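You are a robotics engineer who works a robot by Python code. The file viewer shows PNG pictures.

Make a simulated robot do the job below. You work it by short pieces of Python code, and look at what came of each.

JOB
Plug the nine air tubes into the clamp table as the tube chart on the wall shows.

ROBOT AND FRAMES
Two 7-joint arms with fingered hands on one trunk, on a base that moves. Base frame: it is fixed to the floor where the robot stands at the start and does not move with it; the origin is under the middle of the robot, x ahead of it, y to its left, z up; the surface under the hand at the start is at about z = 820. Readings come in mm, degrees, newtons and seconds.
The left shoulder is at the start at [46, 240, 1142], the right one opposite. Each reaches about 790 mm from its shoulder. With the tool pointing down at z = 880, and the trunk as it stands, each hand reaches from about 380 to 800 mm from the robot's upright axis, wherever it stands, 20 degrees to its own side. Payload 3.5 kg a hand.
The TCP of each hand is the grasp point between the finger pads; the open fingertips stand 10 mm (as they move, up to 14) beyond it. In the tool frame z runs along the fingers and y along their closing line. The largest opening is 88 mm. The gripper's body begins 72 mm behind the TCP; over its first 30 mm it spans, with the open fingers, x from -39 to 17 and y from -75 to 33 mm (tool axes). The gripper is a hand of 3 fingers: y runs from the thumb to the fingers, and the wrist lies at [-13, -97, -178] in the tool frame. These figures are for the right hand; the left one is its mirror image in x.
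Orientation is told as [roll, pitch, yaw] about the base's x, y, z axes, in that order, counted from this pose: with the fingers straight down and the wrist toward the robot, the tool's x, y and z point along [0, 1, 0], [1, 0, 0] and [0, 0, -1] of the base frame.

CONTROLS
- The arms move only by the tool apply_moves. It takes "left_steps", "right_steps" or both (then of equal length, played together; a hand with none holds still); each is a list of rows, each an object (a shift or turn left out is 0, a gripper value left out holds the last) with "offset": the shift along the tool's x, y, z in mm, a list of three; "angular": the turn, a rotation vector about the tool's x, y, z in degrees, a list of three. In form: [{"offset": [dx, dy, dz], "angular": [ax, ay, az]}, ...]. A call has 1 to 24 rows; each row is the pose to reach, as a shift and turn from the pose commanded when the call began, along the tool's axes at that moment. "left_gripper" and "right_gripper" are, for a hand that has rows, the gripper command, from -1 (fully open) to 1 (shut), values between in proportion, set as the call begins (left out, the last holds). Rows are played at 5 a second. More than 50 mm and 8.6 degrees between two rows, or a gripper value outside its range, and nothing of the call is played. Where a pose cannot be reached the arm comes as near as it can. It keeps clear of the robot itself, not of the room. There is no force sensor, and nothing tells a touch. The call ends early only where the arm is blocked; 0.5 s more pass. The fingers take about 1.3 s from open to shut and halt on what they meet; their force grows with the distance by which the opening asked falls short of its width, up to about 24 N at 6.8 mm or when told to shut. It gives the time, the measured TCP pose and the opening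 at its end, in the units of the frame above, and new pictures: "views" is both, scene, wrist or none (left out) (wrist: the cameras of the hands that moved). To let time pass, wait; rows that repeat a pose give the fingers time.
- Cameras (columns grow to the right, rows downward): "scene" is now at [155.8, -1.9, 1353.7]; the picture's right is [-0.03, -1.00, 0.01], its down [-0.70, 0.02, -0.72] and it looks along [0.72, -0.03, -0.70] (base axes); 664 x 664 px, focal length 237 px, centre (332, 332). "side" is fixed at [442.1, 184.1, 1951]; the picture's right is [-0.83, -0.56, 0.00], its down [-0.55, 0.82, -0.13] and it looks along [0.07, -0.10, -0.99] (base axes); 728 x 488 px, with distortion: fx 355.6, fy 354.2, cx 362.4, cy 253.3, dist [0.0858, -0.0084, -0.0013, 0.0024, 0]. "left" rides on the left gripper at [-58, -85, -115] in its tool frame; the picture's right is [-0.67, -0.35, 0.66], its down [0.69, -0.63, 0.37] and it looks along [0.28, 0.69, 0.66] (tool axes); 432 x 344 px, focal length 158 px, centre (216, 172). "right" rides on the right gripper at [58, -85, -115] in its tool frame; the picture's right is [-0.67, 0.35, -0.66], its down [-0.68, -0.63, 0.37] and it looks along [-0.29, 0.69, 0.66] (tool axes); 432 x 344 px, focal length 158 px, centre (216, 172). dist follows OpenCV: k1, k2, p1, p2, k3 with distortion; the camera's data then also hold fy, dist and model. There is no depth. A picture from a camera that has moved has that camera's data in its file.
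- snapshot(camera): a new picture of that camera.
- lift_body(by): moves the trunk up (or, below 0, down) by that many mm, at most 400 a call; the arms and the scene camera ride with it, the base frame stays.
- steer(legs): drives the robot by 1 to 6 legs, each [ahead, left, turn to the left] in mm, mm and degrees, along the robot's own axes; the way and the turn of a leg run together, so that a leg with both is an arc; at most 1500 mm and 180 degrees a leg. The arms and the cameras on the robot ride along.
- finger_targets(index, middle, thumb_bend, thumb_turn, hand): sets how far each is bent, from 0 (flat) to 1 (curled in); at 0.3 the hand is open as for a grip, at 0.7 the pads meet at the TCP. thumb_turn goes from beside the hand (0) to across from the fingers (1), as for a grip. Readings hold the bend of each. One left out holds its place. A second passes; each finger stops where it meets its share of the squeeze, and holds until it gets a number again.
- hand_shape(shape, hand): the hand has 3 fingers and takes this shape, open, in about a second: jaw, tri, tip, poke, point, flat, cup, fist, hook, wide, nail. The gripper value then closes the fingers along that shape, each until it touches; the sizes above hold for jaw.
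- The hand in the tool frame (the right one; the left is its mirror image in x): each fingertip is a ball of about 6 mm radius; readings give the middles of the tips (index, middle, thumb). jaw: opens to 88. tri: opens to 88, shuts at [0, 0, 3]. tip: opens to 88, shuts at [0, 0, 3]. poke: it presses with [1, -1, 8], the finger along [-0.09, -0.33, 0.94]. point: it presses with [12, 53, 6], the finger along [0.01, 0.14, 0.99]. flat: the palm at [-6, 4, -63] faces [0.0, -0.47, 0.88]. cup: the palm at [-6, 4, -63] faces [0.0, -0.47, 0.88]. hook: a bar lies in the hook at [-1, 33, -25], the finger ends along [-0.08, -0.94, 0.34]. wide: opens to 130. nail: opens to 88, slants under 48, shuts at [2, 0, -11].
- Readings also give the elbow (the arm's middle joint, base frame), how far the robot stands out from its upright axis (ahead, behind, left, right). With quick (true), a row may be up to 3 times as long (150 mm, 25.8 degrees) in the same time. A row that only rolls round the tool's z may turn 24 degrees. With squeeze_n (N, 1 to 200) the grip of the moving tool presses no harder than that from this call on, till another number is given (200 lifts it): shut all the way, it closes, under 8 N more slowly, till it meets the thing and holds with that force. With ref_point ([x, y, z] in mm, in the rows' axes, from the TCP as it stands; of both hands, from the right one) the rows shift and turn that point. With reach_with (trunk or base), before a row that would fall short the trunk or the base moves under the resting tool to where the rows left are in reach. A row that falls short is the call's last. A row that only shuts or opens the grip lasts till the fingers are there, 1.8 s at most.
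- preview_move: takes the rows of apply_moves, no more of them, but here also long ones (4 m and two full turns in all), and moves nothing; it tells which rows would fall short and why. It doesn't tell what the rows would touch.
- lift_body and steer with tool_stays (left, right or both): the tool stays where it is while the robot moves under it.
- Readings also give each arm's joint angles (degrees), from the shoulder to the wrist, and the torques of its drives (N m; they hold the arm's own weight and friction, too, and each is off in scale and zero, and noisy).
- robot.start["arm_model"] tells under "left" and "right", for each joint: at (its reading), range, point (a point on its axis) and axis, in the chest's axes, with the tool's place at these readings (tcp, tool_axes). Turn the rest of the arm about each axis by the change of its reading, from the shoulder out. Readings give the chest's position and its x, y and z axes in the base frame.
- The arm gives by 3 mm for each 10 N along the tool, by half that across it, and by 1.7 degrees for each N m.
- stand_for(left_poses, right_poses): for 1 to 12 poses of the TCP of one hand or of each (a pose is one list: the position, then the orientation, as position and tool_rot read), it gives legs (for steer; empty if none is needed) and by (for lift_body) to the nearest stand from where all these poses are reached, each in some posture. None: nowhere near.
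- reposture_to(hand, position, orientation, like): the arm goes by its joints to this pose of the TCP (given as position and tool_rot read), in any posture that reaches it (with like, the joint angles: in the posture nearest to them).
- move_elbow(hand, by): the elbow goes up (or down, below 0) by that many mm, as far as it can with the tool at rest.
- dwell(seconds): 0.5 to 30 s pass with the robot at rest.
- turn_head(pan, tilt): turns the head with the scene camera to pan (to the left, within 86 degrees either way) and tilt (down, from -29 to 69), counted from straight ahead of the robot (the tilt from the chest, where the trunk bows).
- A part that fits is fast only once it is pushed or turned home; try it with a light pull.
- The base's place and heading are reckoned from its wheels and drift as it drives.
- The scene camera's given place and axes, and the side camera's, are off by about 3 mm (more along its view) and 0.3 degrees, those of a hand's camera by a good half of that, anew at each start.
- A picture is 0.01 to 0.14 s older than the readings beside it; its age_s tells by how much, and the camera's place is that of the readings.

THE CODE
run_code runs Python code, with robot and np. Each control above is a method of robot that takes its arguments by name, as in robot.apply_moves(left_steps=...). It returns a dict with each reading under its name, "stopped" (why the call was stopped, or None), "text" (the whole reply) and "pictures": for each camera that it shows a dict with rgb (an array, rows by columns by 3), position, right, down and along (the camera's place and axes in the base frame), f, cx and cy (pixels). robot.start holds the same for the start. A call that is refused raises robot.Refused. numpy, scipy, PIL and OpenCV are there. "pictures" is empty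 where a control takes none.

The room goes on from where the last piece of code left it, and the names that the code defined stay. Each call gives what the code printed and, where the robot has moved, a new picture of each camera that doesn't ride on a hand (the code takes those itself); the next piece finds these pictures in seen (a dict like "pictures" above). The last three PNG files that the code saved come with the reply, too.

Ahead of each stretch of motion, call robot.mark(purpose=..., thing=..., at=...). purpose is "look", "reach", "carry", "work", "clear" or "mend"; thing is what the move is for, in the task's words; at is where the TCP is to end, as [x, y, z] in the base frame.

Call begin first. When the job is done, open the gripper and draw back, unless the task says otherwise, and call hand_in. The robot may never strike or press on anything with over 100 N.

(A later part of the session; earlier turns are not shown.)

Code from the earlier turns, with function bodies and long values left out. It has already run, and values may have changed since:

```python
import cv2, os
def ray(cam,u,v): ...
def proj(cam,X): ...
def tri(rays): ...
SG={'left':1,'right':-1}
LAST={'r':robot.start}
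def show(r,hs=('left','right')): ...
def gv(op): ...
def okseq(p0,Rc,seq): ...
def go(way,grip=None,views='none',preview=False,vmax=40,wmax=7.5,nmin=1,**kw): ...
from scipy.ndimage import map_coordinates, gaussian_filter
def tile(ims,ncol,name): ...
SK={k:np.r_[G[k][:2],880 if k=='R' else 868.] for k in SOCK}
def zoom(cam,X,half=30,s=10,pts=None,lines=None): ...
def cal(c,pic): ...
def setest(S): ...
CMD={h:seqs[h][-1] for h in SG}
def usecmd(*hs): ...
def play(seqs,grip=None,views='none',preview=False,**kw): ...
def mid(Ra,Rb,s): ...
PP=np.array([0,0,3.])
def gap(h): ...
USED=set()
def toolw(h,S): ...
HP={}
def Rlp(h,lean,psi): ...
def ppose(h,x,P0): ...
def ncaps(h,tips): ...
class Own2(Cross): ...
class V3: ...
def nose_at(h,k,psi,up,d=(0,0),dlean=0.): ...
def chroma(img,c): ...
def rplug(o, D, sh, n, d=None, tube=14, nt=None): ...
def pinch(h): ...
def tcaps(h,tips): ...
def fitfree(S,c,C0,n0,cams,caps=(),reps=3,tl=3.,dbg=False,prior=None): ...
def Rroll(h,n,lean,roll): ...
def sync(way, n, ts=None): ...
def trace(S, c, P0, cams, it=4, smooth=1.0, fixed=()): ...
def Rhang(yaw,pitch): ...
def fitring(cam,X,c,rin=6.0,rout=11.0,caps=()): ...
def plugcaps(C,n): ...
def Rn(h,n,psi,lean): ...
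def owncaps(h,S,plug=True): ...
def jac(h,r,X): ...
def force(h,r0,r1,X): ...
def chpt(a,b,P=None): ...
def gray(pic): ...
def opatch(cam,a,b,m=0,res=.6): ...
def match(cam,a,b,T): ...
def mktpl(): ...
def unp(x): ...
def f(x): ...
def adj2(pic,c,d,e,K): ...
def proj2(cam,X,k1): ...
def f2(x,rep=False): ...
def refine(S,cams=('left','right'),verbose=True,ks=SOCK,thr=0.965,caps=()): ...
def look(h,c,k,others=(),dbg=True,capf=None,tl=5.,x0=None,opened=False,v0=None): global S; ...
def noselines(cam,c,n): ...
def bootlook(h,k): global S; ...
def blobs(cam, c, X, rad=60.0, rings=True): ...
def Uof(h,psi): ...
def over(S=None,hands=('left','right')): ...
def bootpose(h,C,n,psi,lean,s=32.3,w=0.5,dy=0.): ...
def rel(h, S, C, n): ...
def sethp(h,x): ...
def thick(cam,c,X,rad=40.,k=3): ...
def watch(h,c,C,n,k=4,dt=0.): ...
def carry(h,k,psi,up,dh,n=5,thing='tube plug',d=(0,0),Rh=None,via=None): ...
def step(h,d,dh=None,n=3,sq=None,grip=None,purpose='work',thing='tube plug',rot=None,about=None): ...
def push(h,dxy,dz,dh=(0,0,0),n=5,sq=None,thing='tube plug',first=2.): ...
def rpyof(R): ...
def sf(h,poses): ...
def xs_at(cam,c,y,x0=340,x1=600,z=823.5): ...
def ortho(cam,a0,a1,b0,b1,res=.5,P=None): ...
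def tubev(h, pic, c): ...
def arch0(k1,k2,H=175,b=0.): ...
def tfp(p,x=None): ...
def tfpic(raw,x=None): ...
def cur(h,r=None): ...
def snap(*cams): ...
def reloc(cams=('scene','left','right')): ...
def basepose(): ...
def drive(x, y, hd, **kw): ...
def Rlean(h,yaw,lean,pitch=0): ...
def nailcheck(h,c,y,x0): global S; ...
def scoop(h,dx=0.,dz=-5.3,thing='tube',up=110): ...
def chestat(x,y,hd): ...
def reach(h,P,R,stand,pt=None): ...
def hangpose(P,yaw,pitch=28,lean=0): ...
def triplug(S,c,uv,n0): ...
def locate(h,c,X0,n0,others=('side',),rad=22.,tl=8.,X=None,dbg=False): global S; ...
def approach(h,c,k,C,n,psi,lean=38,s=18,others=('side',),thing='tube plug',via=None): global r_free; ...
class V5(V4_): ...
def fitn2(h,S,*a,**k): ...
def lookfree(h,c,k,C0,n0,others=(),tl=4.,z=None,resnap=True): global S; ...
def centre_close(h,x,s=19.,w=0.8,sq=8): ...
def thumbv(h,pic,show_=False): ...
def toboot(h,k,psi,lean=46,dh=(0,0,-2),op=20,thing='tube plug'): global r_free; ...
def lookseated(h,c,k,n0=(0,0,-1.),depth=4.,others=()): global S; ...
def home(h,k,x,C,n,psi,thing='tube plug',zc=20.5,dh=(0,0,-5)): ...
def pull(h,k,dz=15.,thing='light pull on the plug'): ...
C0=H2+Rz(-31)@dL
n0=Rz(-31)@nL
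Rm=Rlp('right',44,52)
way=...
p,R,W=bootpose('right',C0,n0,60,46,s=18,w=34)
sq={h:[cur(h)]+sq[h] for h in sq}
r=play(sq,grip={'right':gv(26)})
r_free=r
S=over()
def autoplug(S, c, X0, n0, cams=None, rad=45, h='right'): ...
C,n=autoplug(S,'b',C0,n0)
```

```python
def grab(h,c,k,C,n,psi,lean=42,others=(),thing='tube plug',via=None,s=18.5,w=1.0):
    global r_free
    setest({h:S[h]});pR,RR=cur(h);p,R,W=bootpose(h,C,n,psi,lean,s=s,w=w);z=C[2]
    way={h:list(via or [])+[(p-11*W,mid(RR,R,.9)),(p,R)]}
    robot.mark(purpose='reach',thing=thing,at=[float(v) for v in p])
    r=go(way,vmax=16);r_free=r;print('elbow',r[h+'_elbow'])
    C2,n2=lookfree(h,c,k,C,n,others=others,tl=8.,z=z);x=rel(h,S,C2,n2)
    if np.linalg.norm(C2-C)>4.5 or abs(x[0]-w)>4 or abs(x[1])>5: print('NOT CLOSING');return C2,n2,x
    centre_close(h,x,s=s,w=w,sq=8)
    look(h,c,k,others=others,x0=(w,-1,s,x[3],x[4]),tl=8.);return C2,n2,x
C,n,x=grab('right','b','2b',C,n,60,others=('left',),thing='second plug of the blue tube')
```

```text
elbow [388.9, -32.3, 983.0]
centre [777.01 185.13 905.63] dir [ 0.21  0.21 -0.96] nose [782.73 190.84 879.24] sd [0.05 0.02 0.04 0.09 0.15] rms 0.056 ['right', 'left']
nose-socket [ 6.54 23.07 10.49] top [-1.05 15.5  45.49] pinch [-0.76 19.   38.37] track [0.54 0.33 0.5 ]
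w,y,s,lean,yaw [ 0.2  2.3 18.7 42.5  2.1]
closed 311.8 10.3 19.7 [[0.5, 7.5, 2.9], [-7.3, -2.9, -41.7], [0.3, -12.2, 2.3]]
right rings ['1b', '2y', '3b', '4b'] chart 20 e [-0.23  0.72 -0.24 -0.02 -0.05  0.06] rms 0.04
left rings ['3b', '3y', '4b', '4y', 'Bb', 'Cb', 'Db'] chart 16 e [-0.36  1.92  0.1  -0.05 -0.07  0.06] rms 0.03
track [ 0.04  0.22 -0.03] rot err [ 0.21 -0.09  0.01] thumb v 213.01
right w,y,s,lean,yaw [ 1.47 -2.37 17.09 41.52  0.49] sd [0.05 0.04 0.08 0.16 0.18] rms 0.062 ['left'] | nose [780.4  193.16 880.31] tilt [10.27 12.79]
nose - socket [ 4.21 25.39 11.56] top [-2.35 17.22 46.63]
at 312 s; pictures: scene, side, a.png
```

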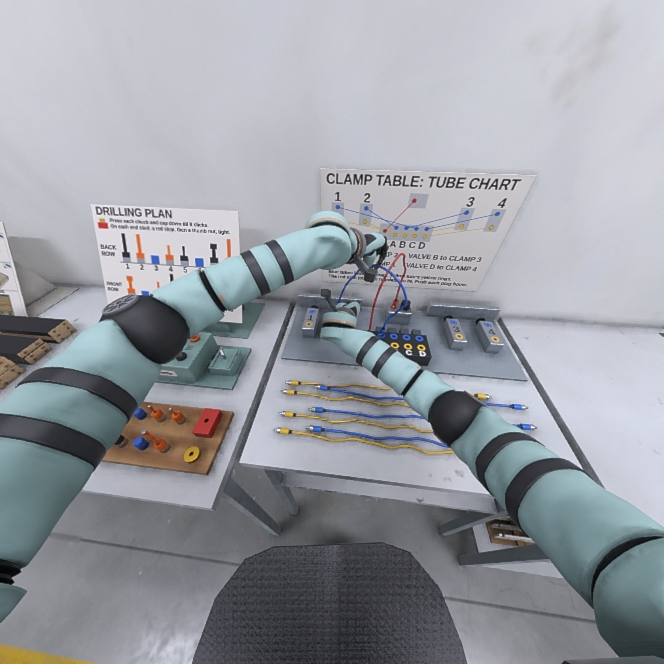

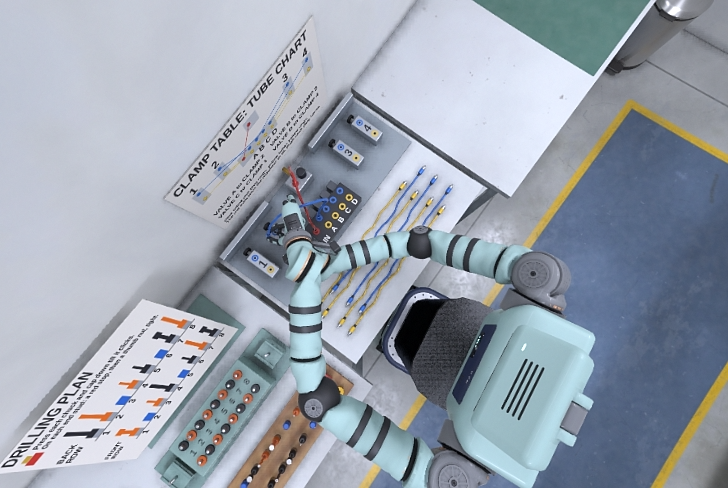

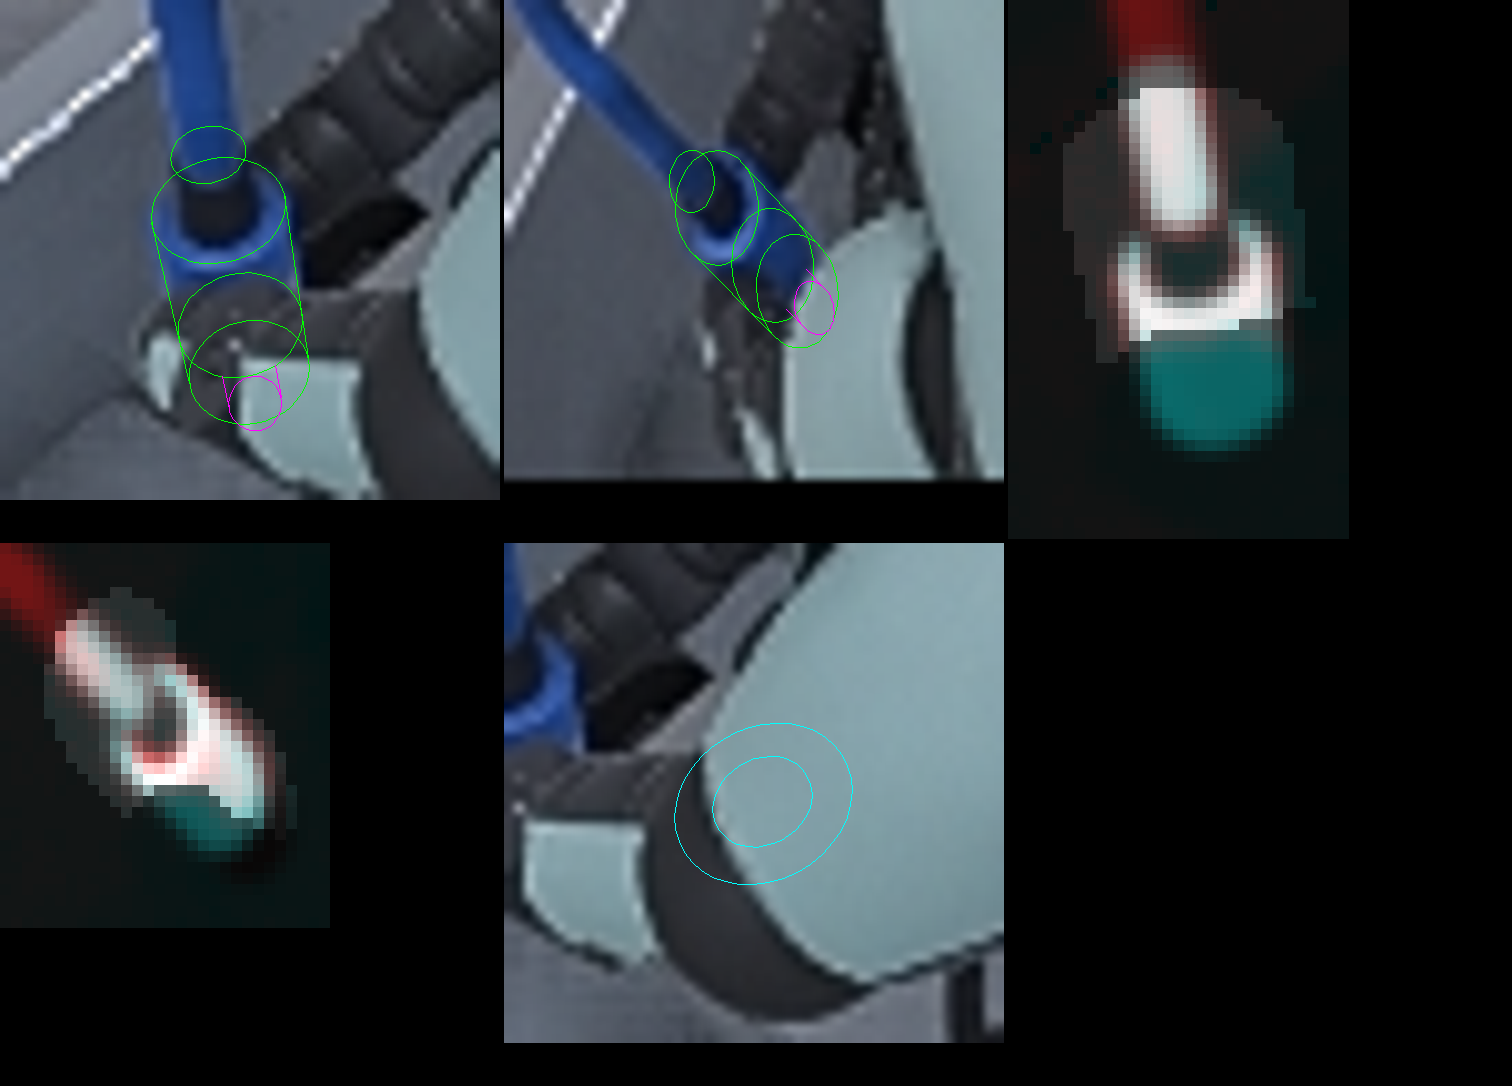

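```python
def carry2(h,c,k,psi,others=(),thing='tube plug',gain=100.,dz=0.,extra=(0,0,0),via=None,n=5):
    global r_free
    p,R=toolw(h,S);nn=R@HP[h]['n'];Cc=p+R@(HP[h]['sh']-17.3*HP[h]['n']);dp=SK[k]+[0,0,30.6]-Cc
    dh=dp+gain*np.array([nn[0],nn[1],0])+[0,0,dz]+np.array(extra);print('plug shift',dp.round(1),'hanger',dh.round(1))
    r=carry(h,k,psi,3.,dh,thing=thing,via=via,n=n);r_free=r
    return look(h,c,k,others=others,x0=HP[h]['x'],tl=8.)
nz=carry2('right','b','2b',60,others=('left',),thing='blue tube plug to clamp 2')
```

```text
plug shift [  0.7 -19.2  -7.4] hanger [18.7  3.1 -7.4]
t 313.1 stopped None chest [55.8, 150.3, 1144.7]
left [729.6, 96.3, 1067.7] [0.1, -28.0, -34.7] open 0.2 tips [[-3.0, 5.0, -9.4], [6.8, -2.5, -48.7], [-1.8, -9.8, -10.7]] elb [392.3, 399.2, 1139.7] q [93.8, 20.2, -59.8, 59.4, 67.4, -43.1, 37.0]
right [772.6, 164.8, 901.0] [48.8, 0.8, -60.6] open 7.7 tips [[0.5, 7.5, 2.9], [-6.8, -1.9, -49.4], [0.3, -12.2, 2.3]] elb [392.8, -28.4, 998.0] q [66.7, 9.4, -37.0, 56.1, 13.9, -85.6, 156.9]
gap 19.7
right rings ['1b', '2y', '3b', '3y', '4b', '4y'] chart 25 e [-0.96 -0.12  0.29 -0.02 -0.04  0.  ] rms 0.04
left rings ['3b', '3y', '4b', 'Bb', 'Cb'] chart 20 e [-1.01  1.48 -0.85  0.02  0.02 -0.09] rms 0.04
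track [0.3  0.07 0.15] rot err [ 0.36 -0.19 -0.26] thumb v 212.36
right w,y,s,lean,yaw [ 1.95 -1.81 17.83 39.81  0.28] sd [0.05 0.04 0.06 0.17 0.14] rms 0.064 ['left'] | nose [776.5  167.34 871.15] tilt [-1.41 -0.3 ]
nose - socket [ 0.31 -0.44  2.4 ] top [ 1.21 -0.24 38.99]
at 313 s; pictures: scene, side, a.png
```

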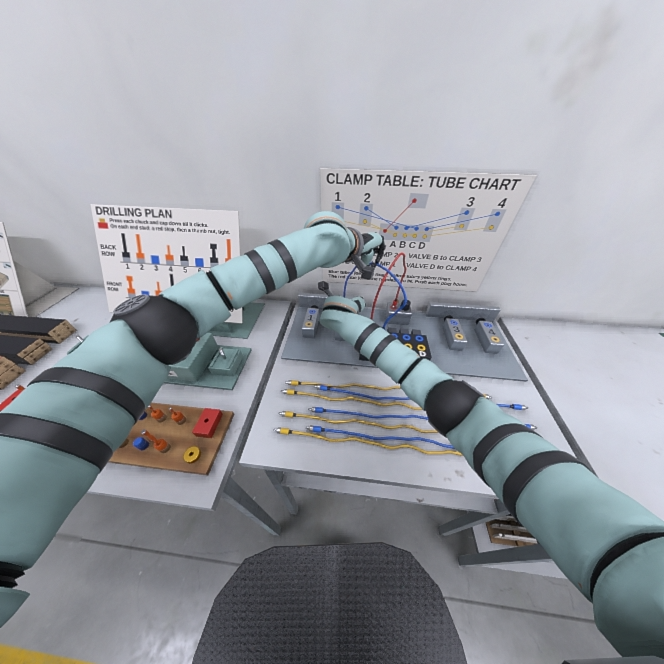

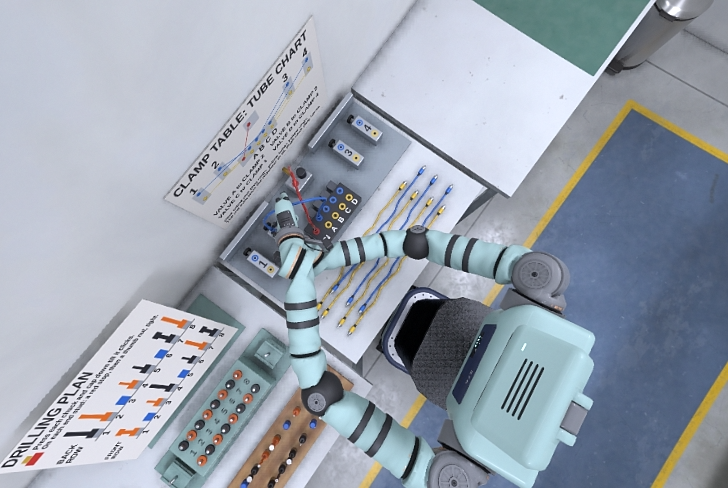

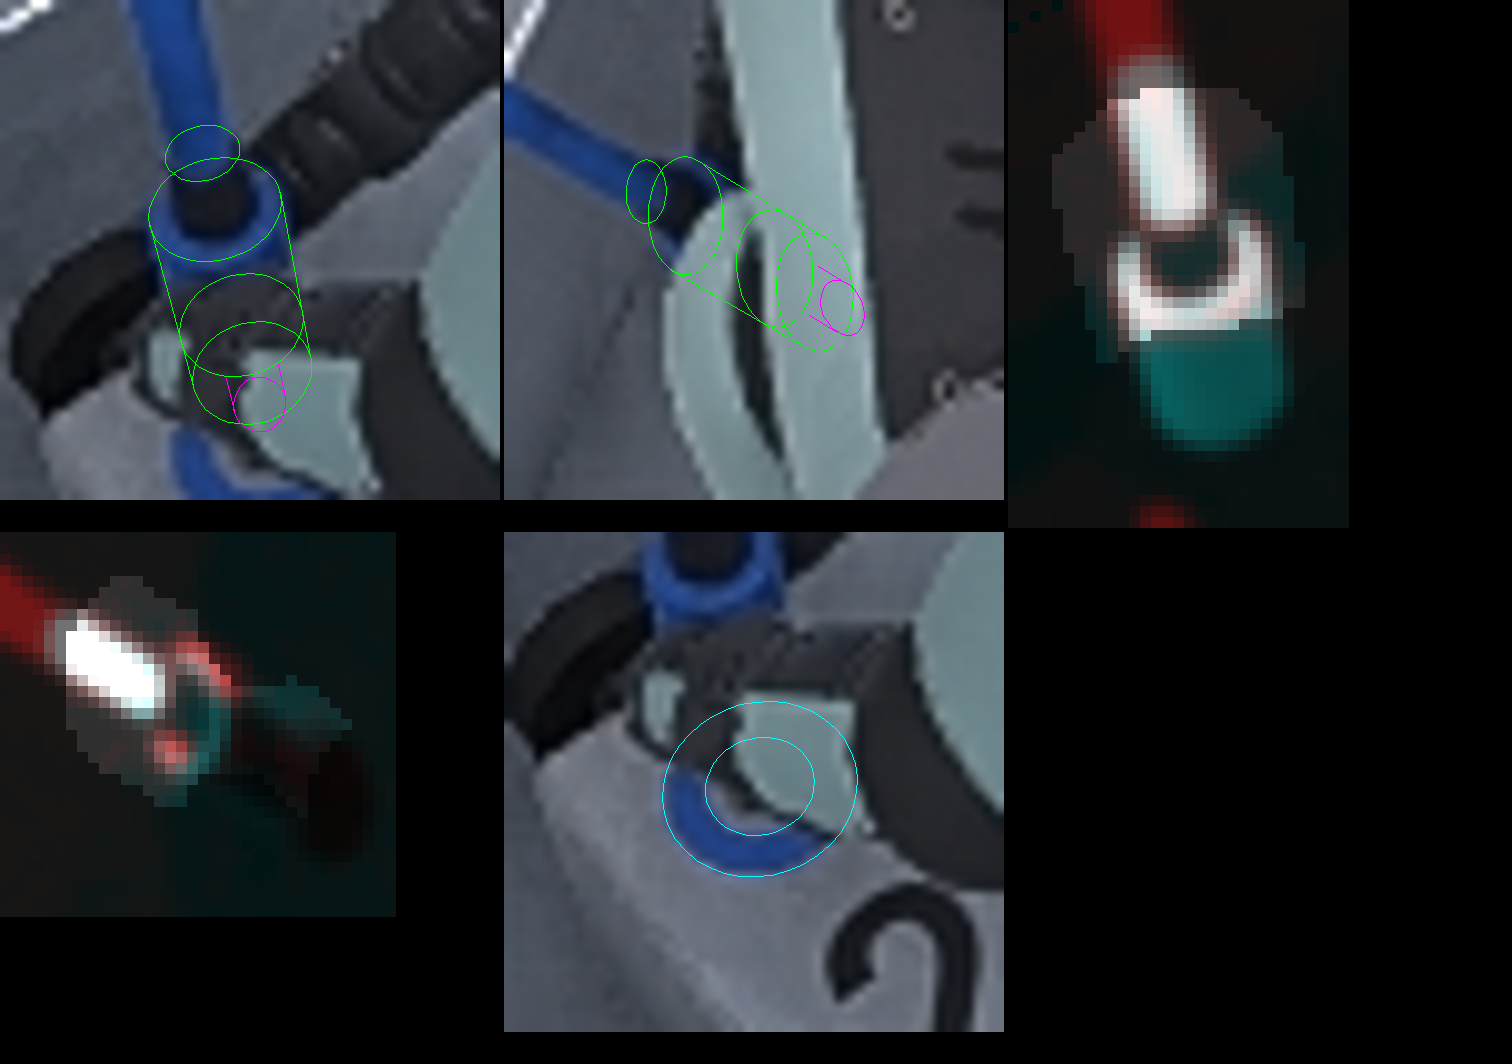

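```python
def seat(h,c,k,nz,psi,thing='tube plug',lean=46,op=20):
    d=[-nz[0]*.8,-nz[1]*.8,-(nz[2]+6.6)]
    step(h,d,[0,0,d[2]+1],thing=thing)
    nz=look(h,c,k,x0=HP[h]['x'],tl=8.)
    if nz[2]>-2.8 or np.hypot(nz[0],nz[1])>2.2: print('NOT SEATED');return False
    toboot(h,k,psi,lean=lean,op=op,thing=thing);return True
ok=seat('right','b','2b',nz,60,thing='blue tube plug into clamp 2')
```

```text
t 314.0 None pos [772.8, 164.5, 894.1] cmd [773.9 164.1 892.1] F [-1.1 -0.7  4.6] gap 20.0 [[0.5, 7.5, 2.9], [-6.8, -1.9, -49.4], [1.3, -12.5, 2.2]]
right rings ['1b', '3b', '3y', '4b', '4y'] chart 18 e [-0.5   0.37  0.18  0.02 -0.06 -0.05] rms 0.03
track [-0.5  -0.02  3.23] rot err [ 0.39 -0.33 -0.26] thumb v 212.01
right w,y,s,lean,yaw [ 2.2  -1.62 16.54 39.12 -0.57] sd [0.06 0.04 0.11 0.23 0.3 ] rms 0.057 [] | nose [775.39 167.75 866.51] tilt [-2.27  0.14]
nose - socket [-0.8  -0.02 -2.24] top [ 0.65 -0.11 34.33]
NOT SEATED
at 314 s; pictures: scene, side, a.png
```

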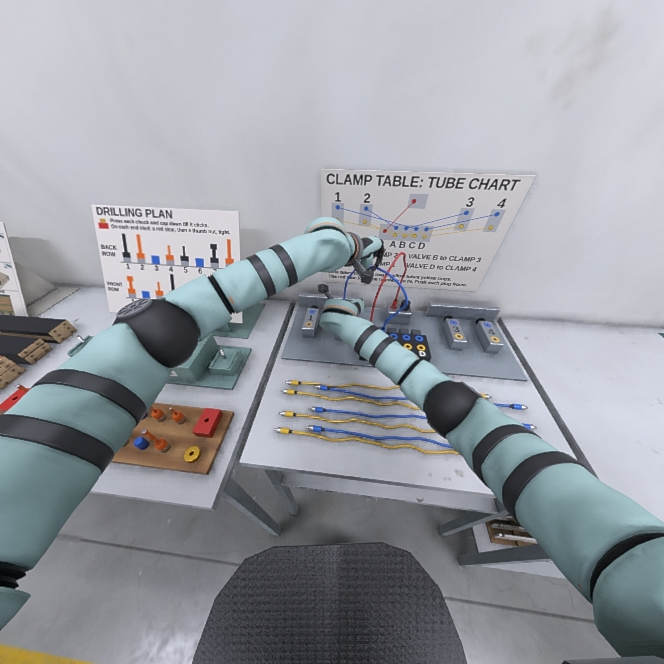

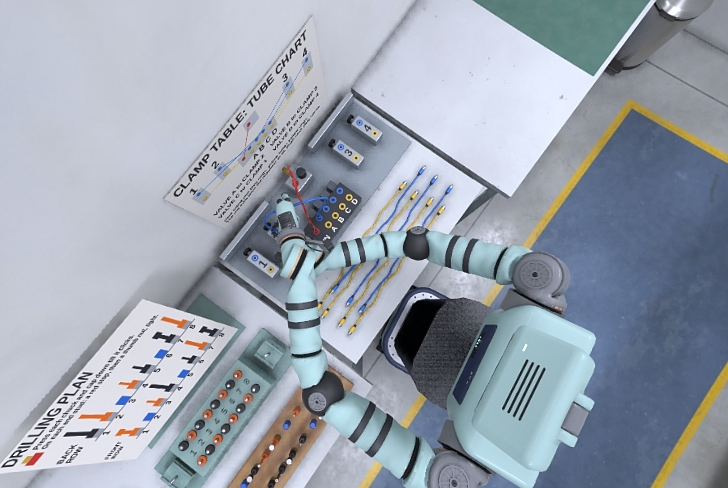

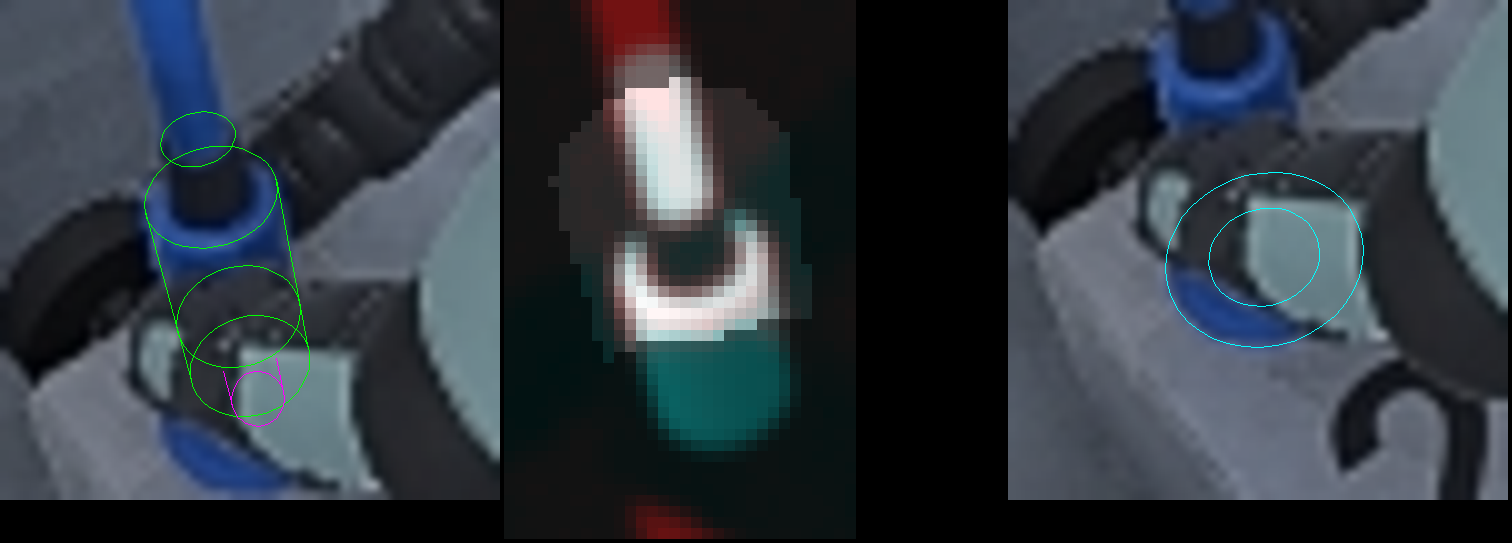

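```python
if ok: C,n,x=lookseated('right','b','2b')
```

```text
at 314 s; pictures: none, as the robot has not moved
```

```python
r=step('right',[1.3,.2,-1.5],[0,0,-1],n=2,thing='blue tube plug into clamp 2');nz=look('right','b','2b',x0=HP['right']['x'],tl=8.)
```

```text
t 314.8 None pos [774.2, 164.8, 893.7] cmd [775.2 164.3 890.6] F [-2.  -0.7  6.2] gap 18.9 [[0.5, 7.5, 2.9], [-6.8, -1.9, -49.4], [2.3, -11.3, 1.6]]
right rings ['1b', '3b', '3y', '4b', '4y'] chart 18 e [-1.81  1.11  0.78  0.08 -0.12 -0.02] rms 0.03
track [-0.12 -0.01  3.3 ] rot err [ 0.38 -0.38 -0.27] thumb v 211.82
right w,y,s,lean,yaw [ 2.46 -1.44 16.29 35.61 -2.53] sd [0.06 0.04 0.13 0.32 0.44] rms 0.05 [] | nose [775.55 167.92 865.31] tilt [-6.24  0.12]
nose - socket [-0.64  0.15 -3.44] top [ 3.34  0.08 32.94]
at 315 s; pictures: scene, side, a.png
```

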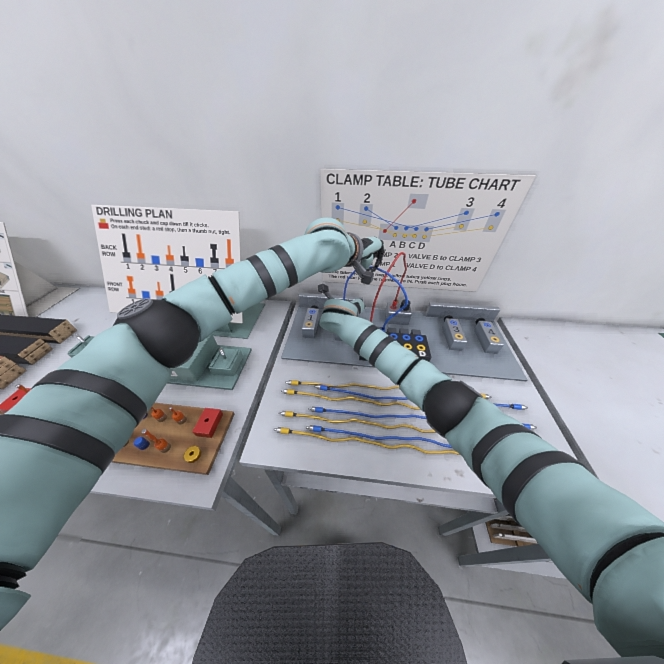

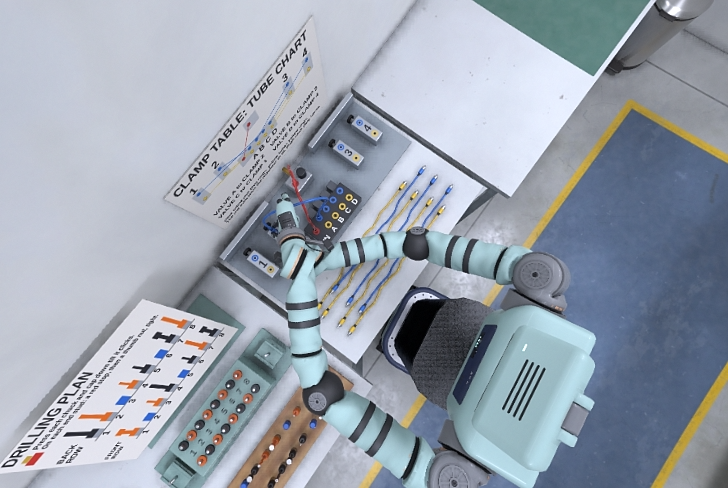

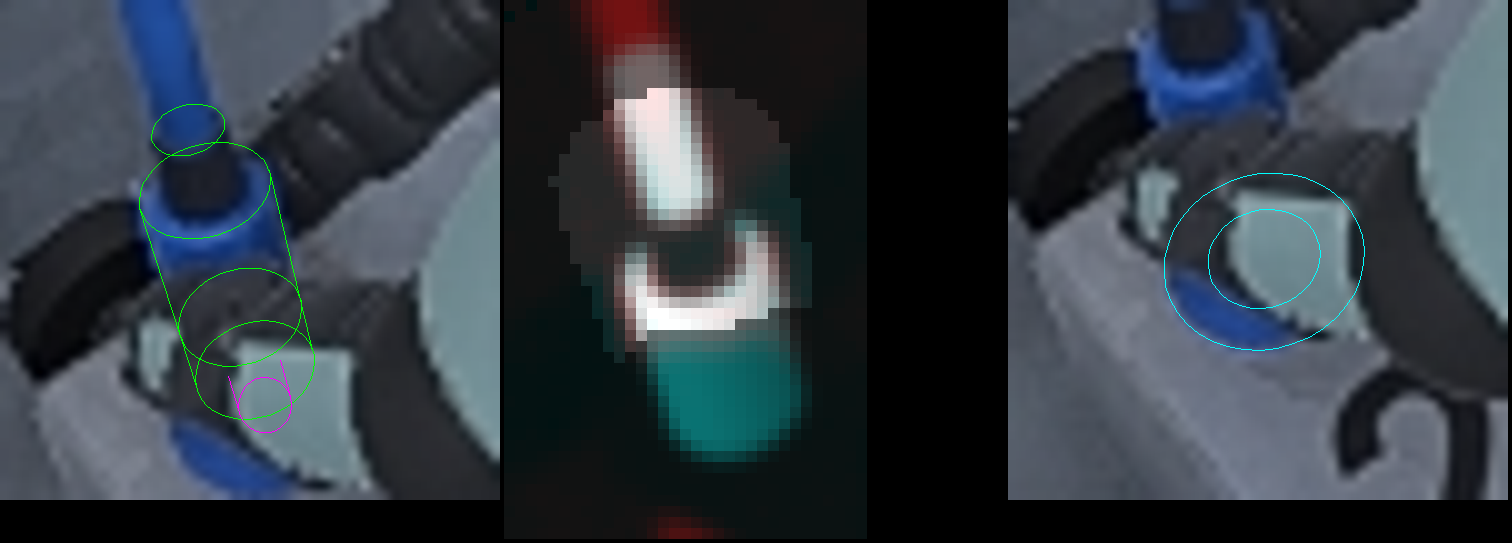

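```python
r=toboot('right','2b',60,thing='blue tube plug in clamp 2')
```

```text
at 316 s; pictures: scene, side
```

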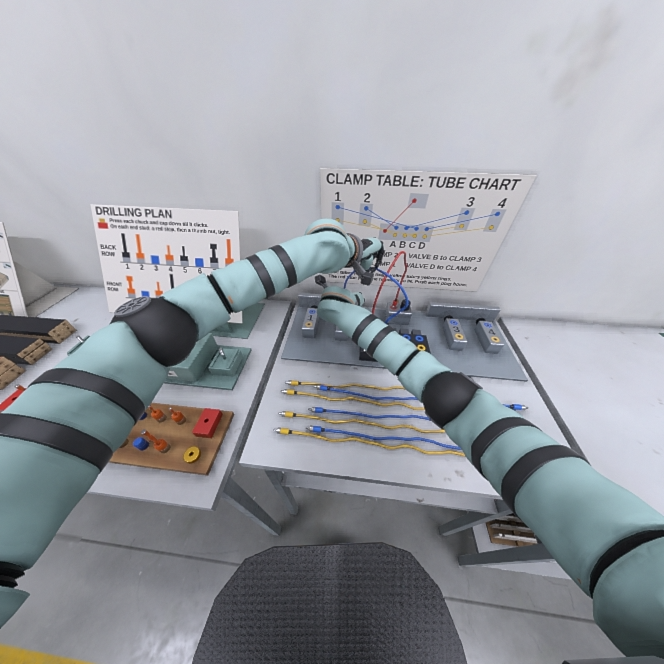

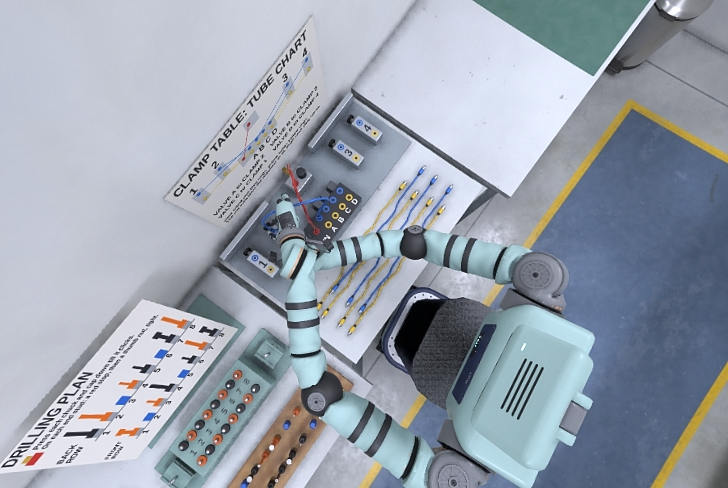

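```python
C,n,x=lookseated('right','b','2b')
```

```text
centre [776.88 165.51 892.28] dir [-0.03  0.08 -1.  ] nose [776.17 167.75 864.78] sd [0.23 0.19 0.29 0.43 0.5 ] rms 0.102 ['right']
nose-socket [-0. -0. -4.] boot [ 1.1 -3.5 38.5] pinch [ 0.2 -0.6 39.4] track [ 0.7 -0.3  0.4]
w,y,s,lean,yaw [-0.7  3.  33.  46.8 -4.8]
at 316 s; pictures: a.png
```

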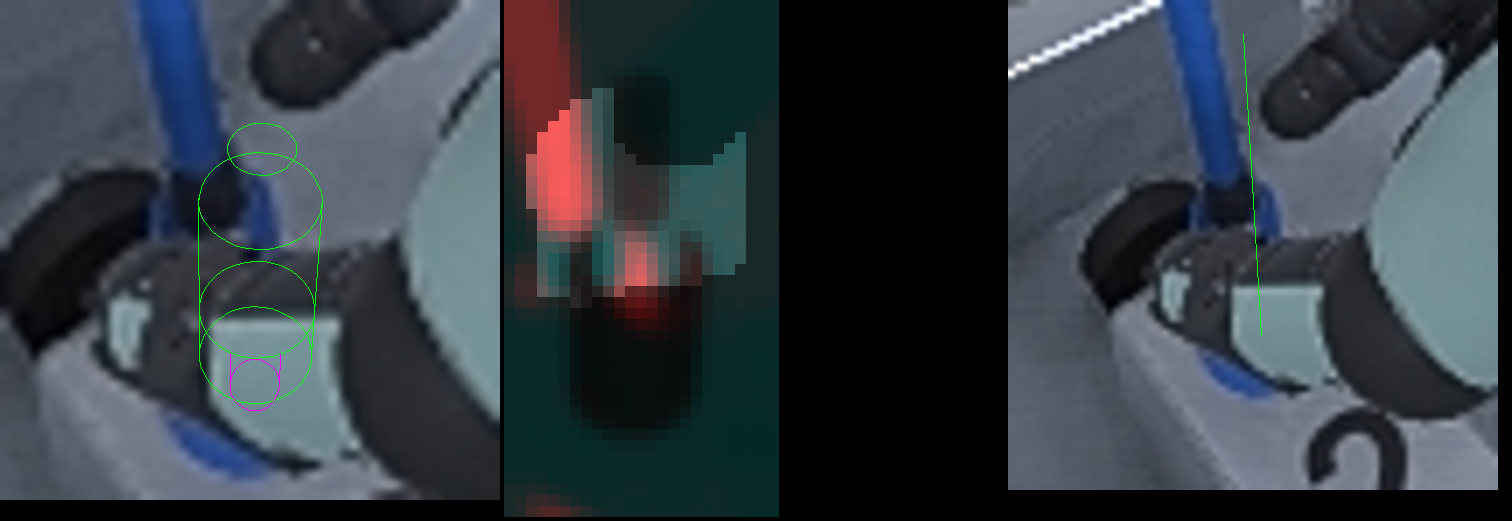

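```python
def lookseated(h,c,k,depth=4.,others=(),resnap=True):
    global S
    if resnap: S=snap(h,*others)
    N0=SK[k]-[0,0,depth];dn=np.array([0,0,-1.])
    refine(S,[q for q in S if q!='side'],caps=owncaps(h,S,False)+plugcaps(N0-27.6*dn,dn),thr=.955,verbose=False)
    p,R=toolw(h,S);caps=[(p+R@A,p+R@B,rr) for A,B,rr in tcaps(h,LAST['r'][h+'_fingertips'])];cam=cal(h,S[h])
    # start: the tilt across the line of sight that best meets the tube above the boot
    a=np.cross(dn,SK[k]-cam['position']);a/=np.linalg.norm(a);Y=gaussian_filter(chroma(np.asarray(cam['rgb']),c).astype(float),1.2);best=[]
    for t in np.arange(-18,18.1,.5):
        m=dn+np.tan(np.radians(t))*a;m/=np.linalg.norm(m);uv=proj(cam,[N0-L*m for L in range(48,66,2)])-.5;best.append((map_coordinates(Y,[uv[:,1],uv[:,0]],order=1).mean(),t,m))
    _,t,n0=max(best,key=lambda q:q[0]);print('start tilt',t)
    def pr(Cc,m): N=Cc+27.6*m-N0;return np.array([N[0]*.8,N[1]*.8,N[2]*.35])
    C,n,ims=fitfree(S,c,N0-27.6*n0,n0,[h]+list(others),caps,dbg=True,tl=10.,prior=pr,reps=4)
    ims.append(zoom(cam,SK[k]+[0,0,25],35,7,lines=[(np.array([SK[k],SK[k]+[0,0,70]]),(0,255,0))]));tile(ims,3,'a.png')
    with np.printoptions(precision=1): print('nose-socket',C+27.6*n-SK[k],'boot',C-15*n-SK[k],'pinch',p+R@PP-SK[k],'track',p-CMD[h][0])
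    return C,n,rel(h,S,C,n)
C,n,x=lookseated('right','b','2b',resnap=False)
```

```text
start tilt 4.5
centre [779.07 168.74 892.22] dir [-0.11 -0.04 -0.99] nose [776.08 167.7  864.8 ] sd [0.07 0.05 0.15 0.11 0.17] rms 0.056 ['right']
nose-socket [-0.1 -0.1 -3.9] boot [ 4.5  1.5 38.4] pinch [ 0.2 -0.6 39.4] track [ 0.7 -0.3  0.4]
w,y,s,lean,yaw [ 4.9  0.3 32.8 39.2 -1.3]
at 316 s; pictures: a.png
```

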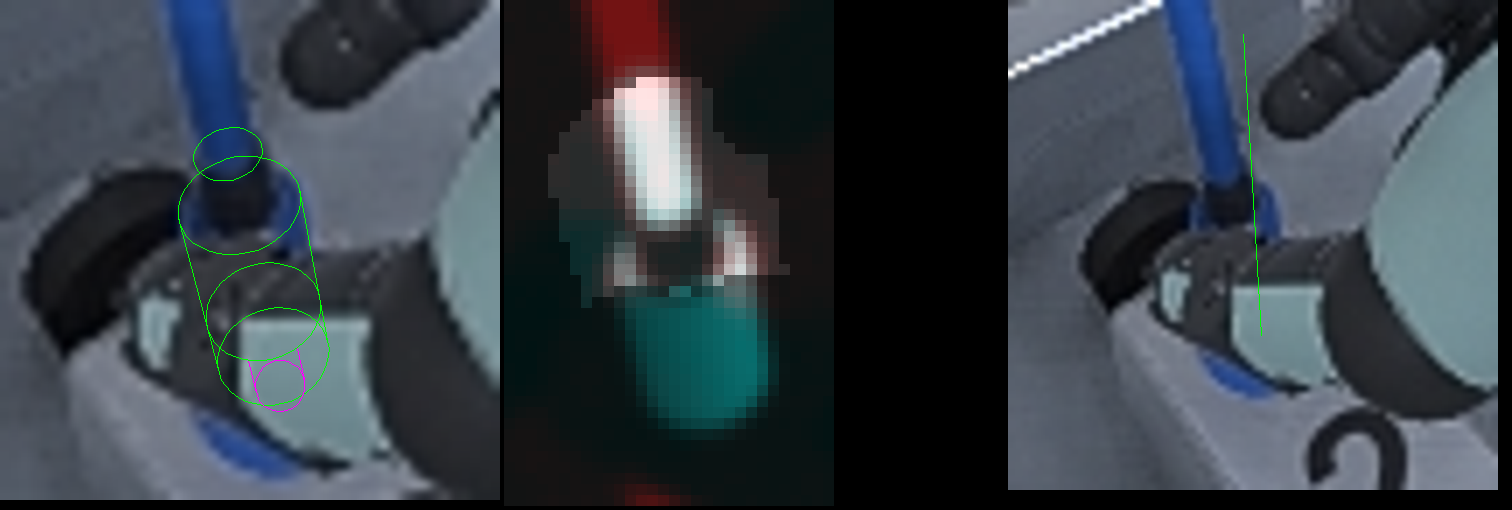

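```python
r=home('right','2b',x,C,n,60,thing='blue tube plug into clamp 2',dh=(-6,-3,-3))
```

```text
closed 317.8 0.0 14.8 [[0.9, 6.0, 4.2], [-7.2, -3.3, -45.4], [0.3, -8.7, 2.4]]
t 320.1 None pos [770.4, 165.9, 899.7] cmd [773.4 166.8 891. ] F [ 0.3 -1.9 21.4] gap 13.8 [[2.4, 3.6, 4.6], [-7.3, -1.7, -49.0], [1.1, -10.0, 2.7]]
pinch [-1.9 -1.3 30.5] thumb v 209.2 F [-0.7 -2.1 21.2] gap 13.8
at 320 s; pictures: scene, side, a.png
```

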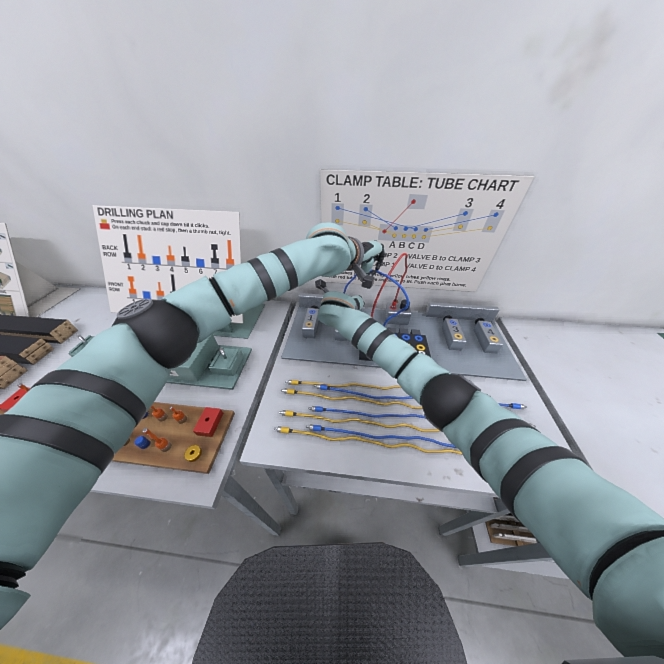

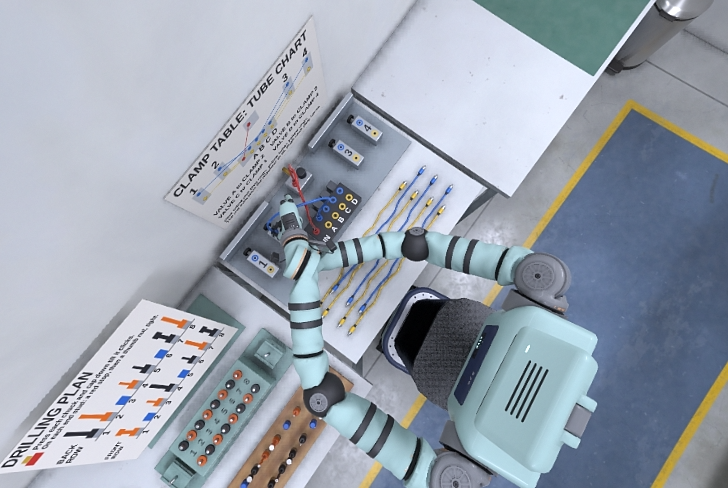

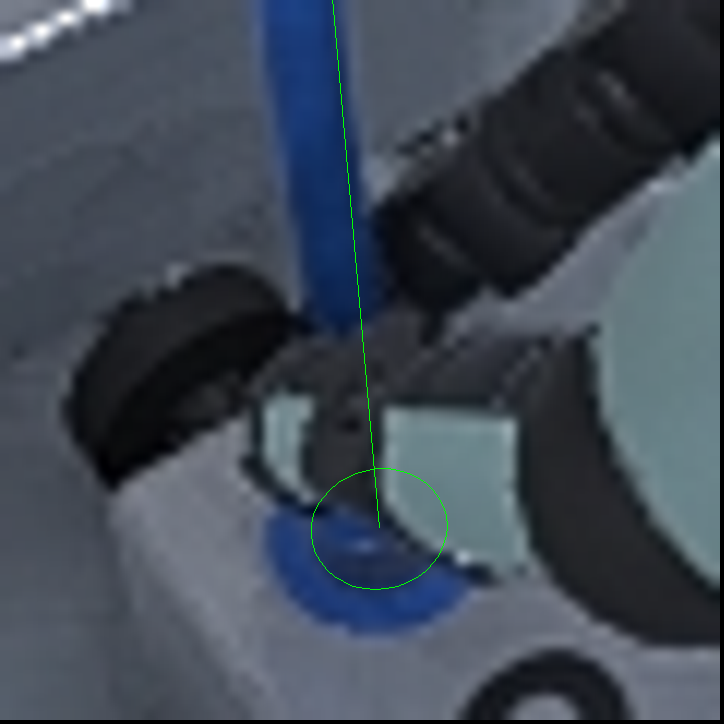

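```python
r=pull('right','2b',dz=17,thing='light pull on the blue plug in clamp 2')
```

```text
t 321.9 None pos [772.0, 166.5, 907.7] cmd [773.2 166.6 908. ] F [-0.4 -0.1 -3.9] gap 14.8 [[2.4, 3.6, 4.6], [-7.4, -2.5, -48.4], [-0.8, -10.8, 3.2]]
pinch [-1.4 -0.4 37.7] thumb v 209.9 F [-0.2 -0.1 -3.9] gap 14.8
at 322 s; pictures: scene, side, a.png
```

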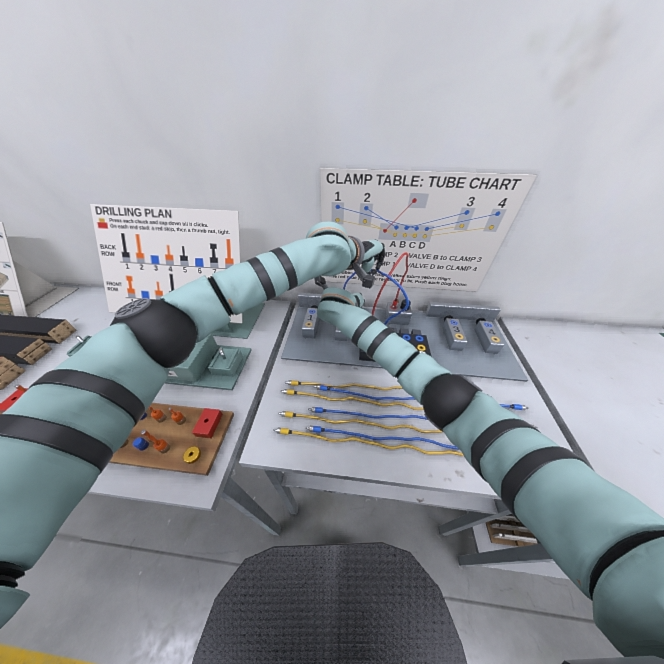

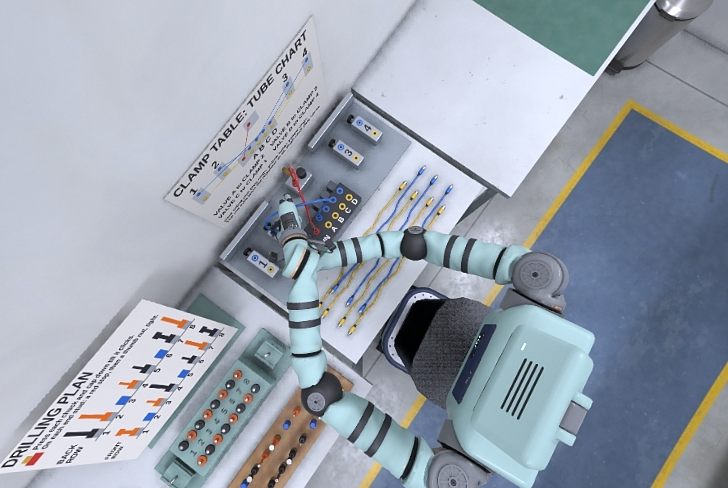

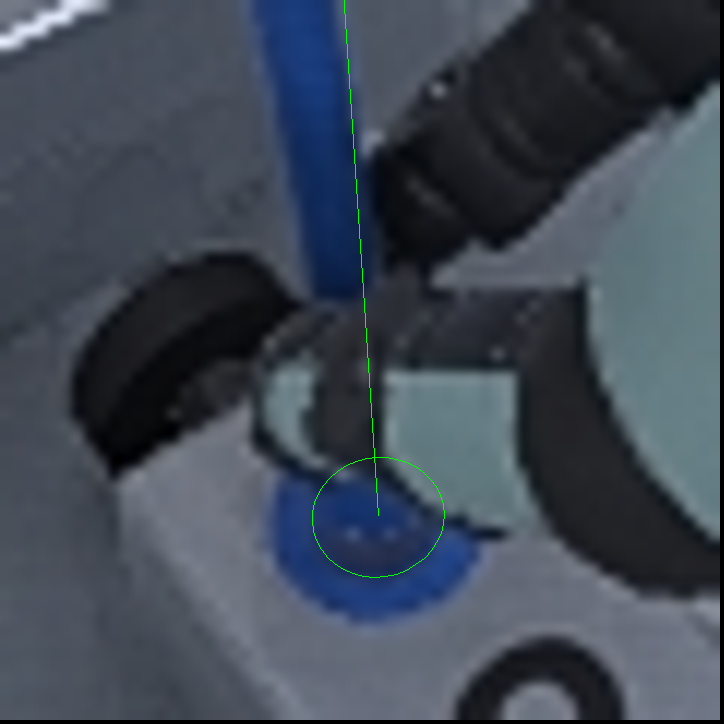

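```python
USED.add('2b');usecmd('left','right');pL,RL=cur('left');pR,RR=cur('right')
Rw=Rlp('right',40,30);pw=np.array([560,-140,965.]);Rp=Rhang(0,0);ph=np.array([374,50,845.])
way={'right':[(pR-35*Uof('right',60)+[0,6,14],RR),(np.array([672,182,935.]),mid(RR,Rw,.1)),(np.array([590,140,945.]),mid(RR,Rw,.35)),(np.array([562,-20,960.]),mid(RR,Rw,.75)),(pw+[0,10,0],mid(RR,Rw,.97)),(pw,Rw)],
     'left':[(pL-38*RL[:,2],RL),(np.array([665,135,1112.]),mid(RL,Rp,.15)),(np.array([590,135,1105.]),mid(RL,Rp,.4)),(np.array([490,100,1030.]),mid(RL,Rp,.7)),(np.array([400,60,915.]),mid(RL,Rp,.95)),(ph,Rp)]}
sq=sync(way,22,[0,.12,.26,.42,.62,.84,1]);sq={h:[cur(h)]+sq[h] for h in sq}
print(all(okseq(*cur(h),sq[h]) for h in sq),play(sq,preview=True)['text'][:600])
```

```text
True every row is in reach
left fingertips at the last pose, as now bent (base frame): [[376.0, 45.0, 856.0], [369.0, 55.0, 895.0], [362.0, 46.0, 857.0]]
right fingertips at the last pose, as now bent (base frame): [[565.0, -139.0, 962.0], [537.0, -176.0, 988.0], [551.0, -135.0, 960.0]]
at 322 s; pictures: scene, side
```

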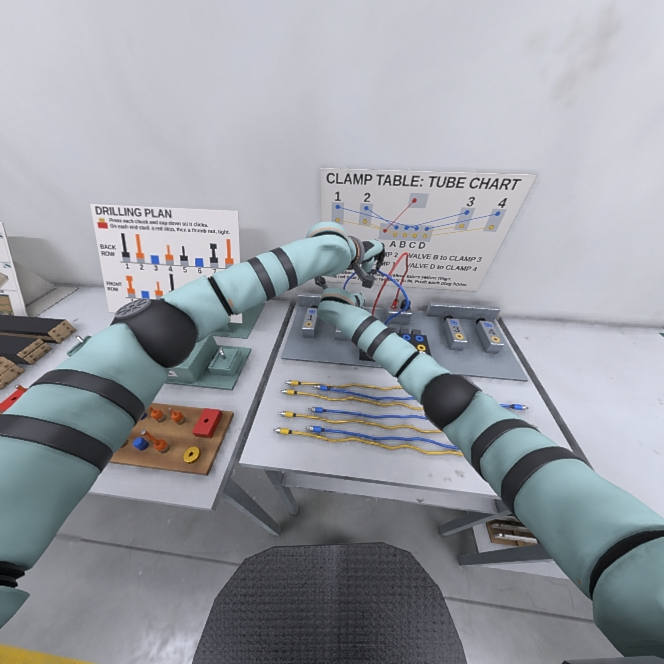

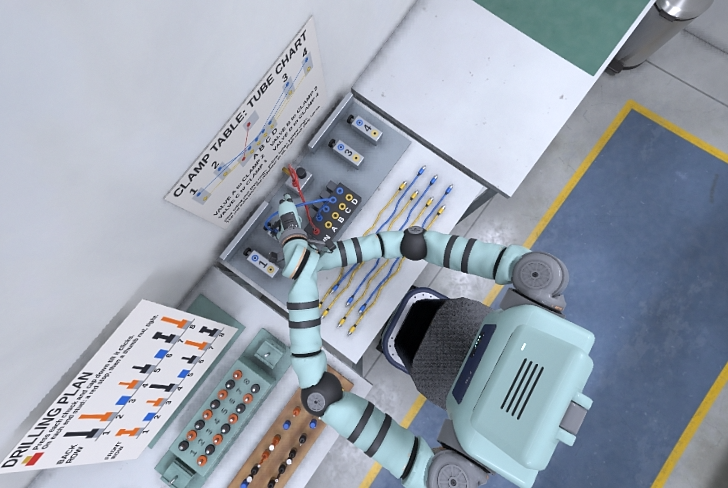

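```python
robot.mark(purpose='reach',thing='yellow tube',at=[float(v) for v in ph])
r=play(sq,grip={'right':gv(26),'left':gv(50)},squeeze_n=200);show(r);r_free=r
```

```text
t 328.4 stopped None chest [55.9, 147.1, 1141.1]
left [370.8, 48.9, 846.5] [0.0, -0.2, 0.0] open 50.0 tips [[-0.2, 30.6, -9.3], [7.3, -3.0, -39.3], [-0.1, -31.2, -9.4]] elb [381.5, 307.5, 1125.5] q [99.1, 3.1, -94.9, 107.3, 83.9, -111.3, 161.1]
right [558.9, -142.6, 964.7] [50.1, 0.1, -29.9] open 23.9 tips [[-0.4, 19.5, 3.1], [-7.2, -2.7, -40.2], [0.2, -20.5, 2.8]] elb [156.6, -346.4, 993.6] q [1.0, 60.7, 10.9, 125.8, 63.5, -60.8, 101.7]
at 328 s; pictures: scene, side
```

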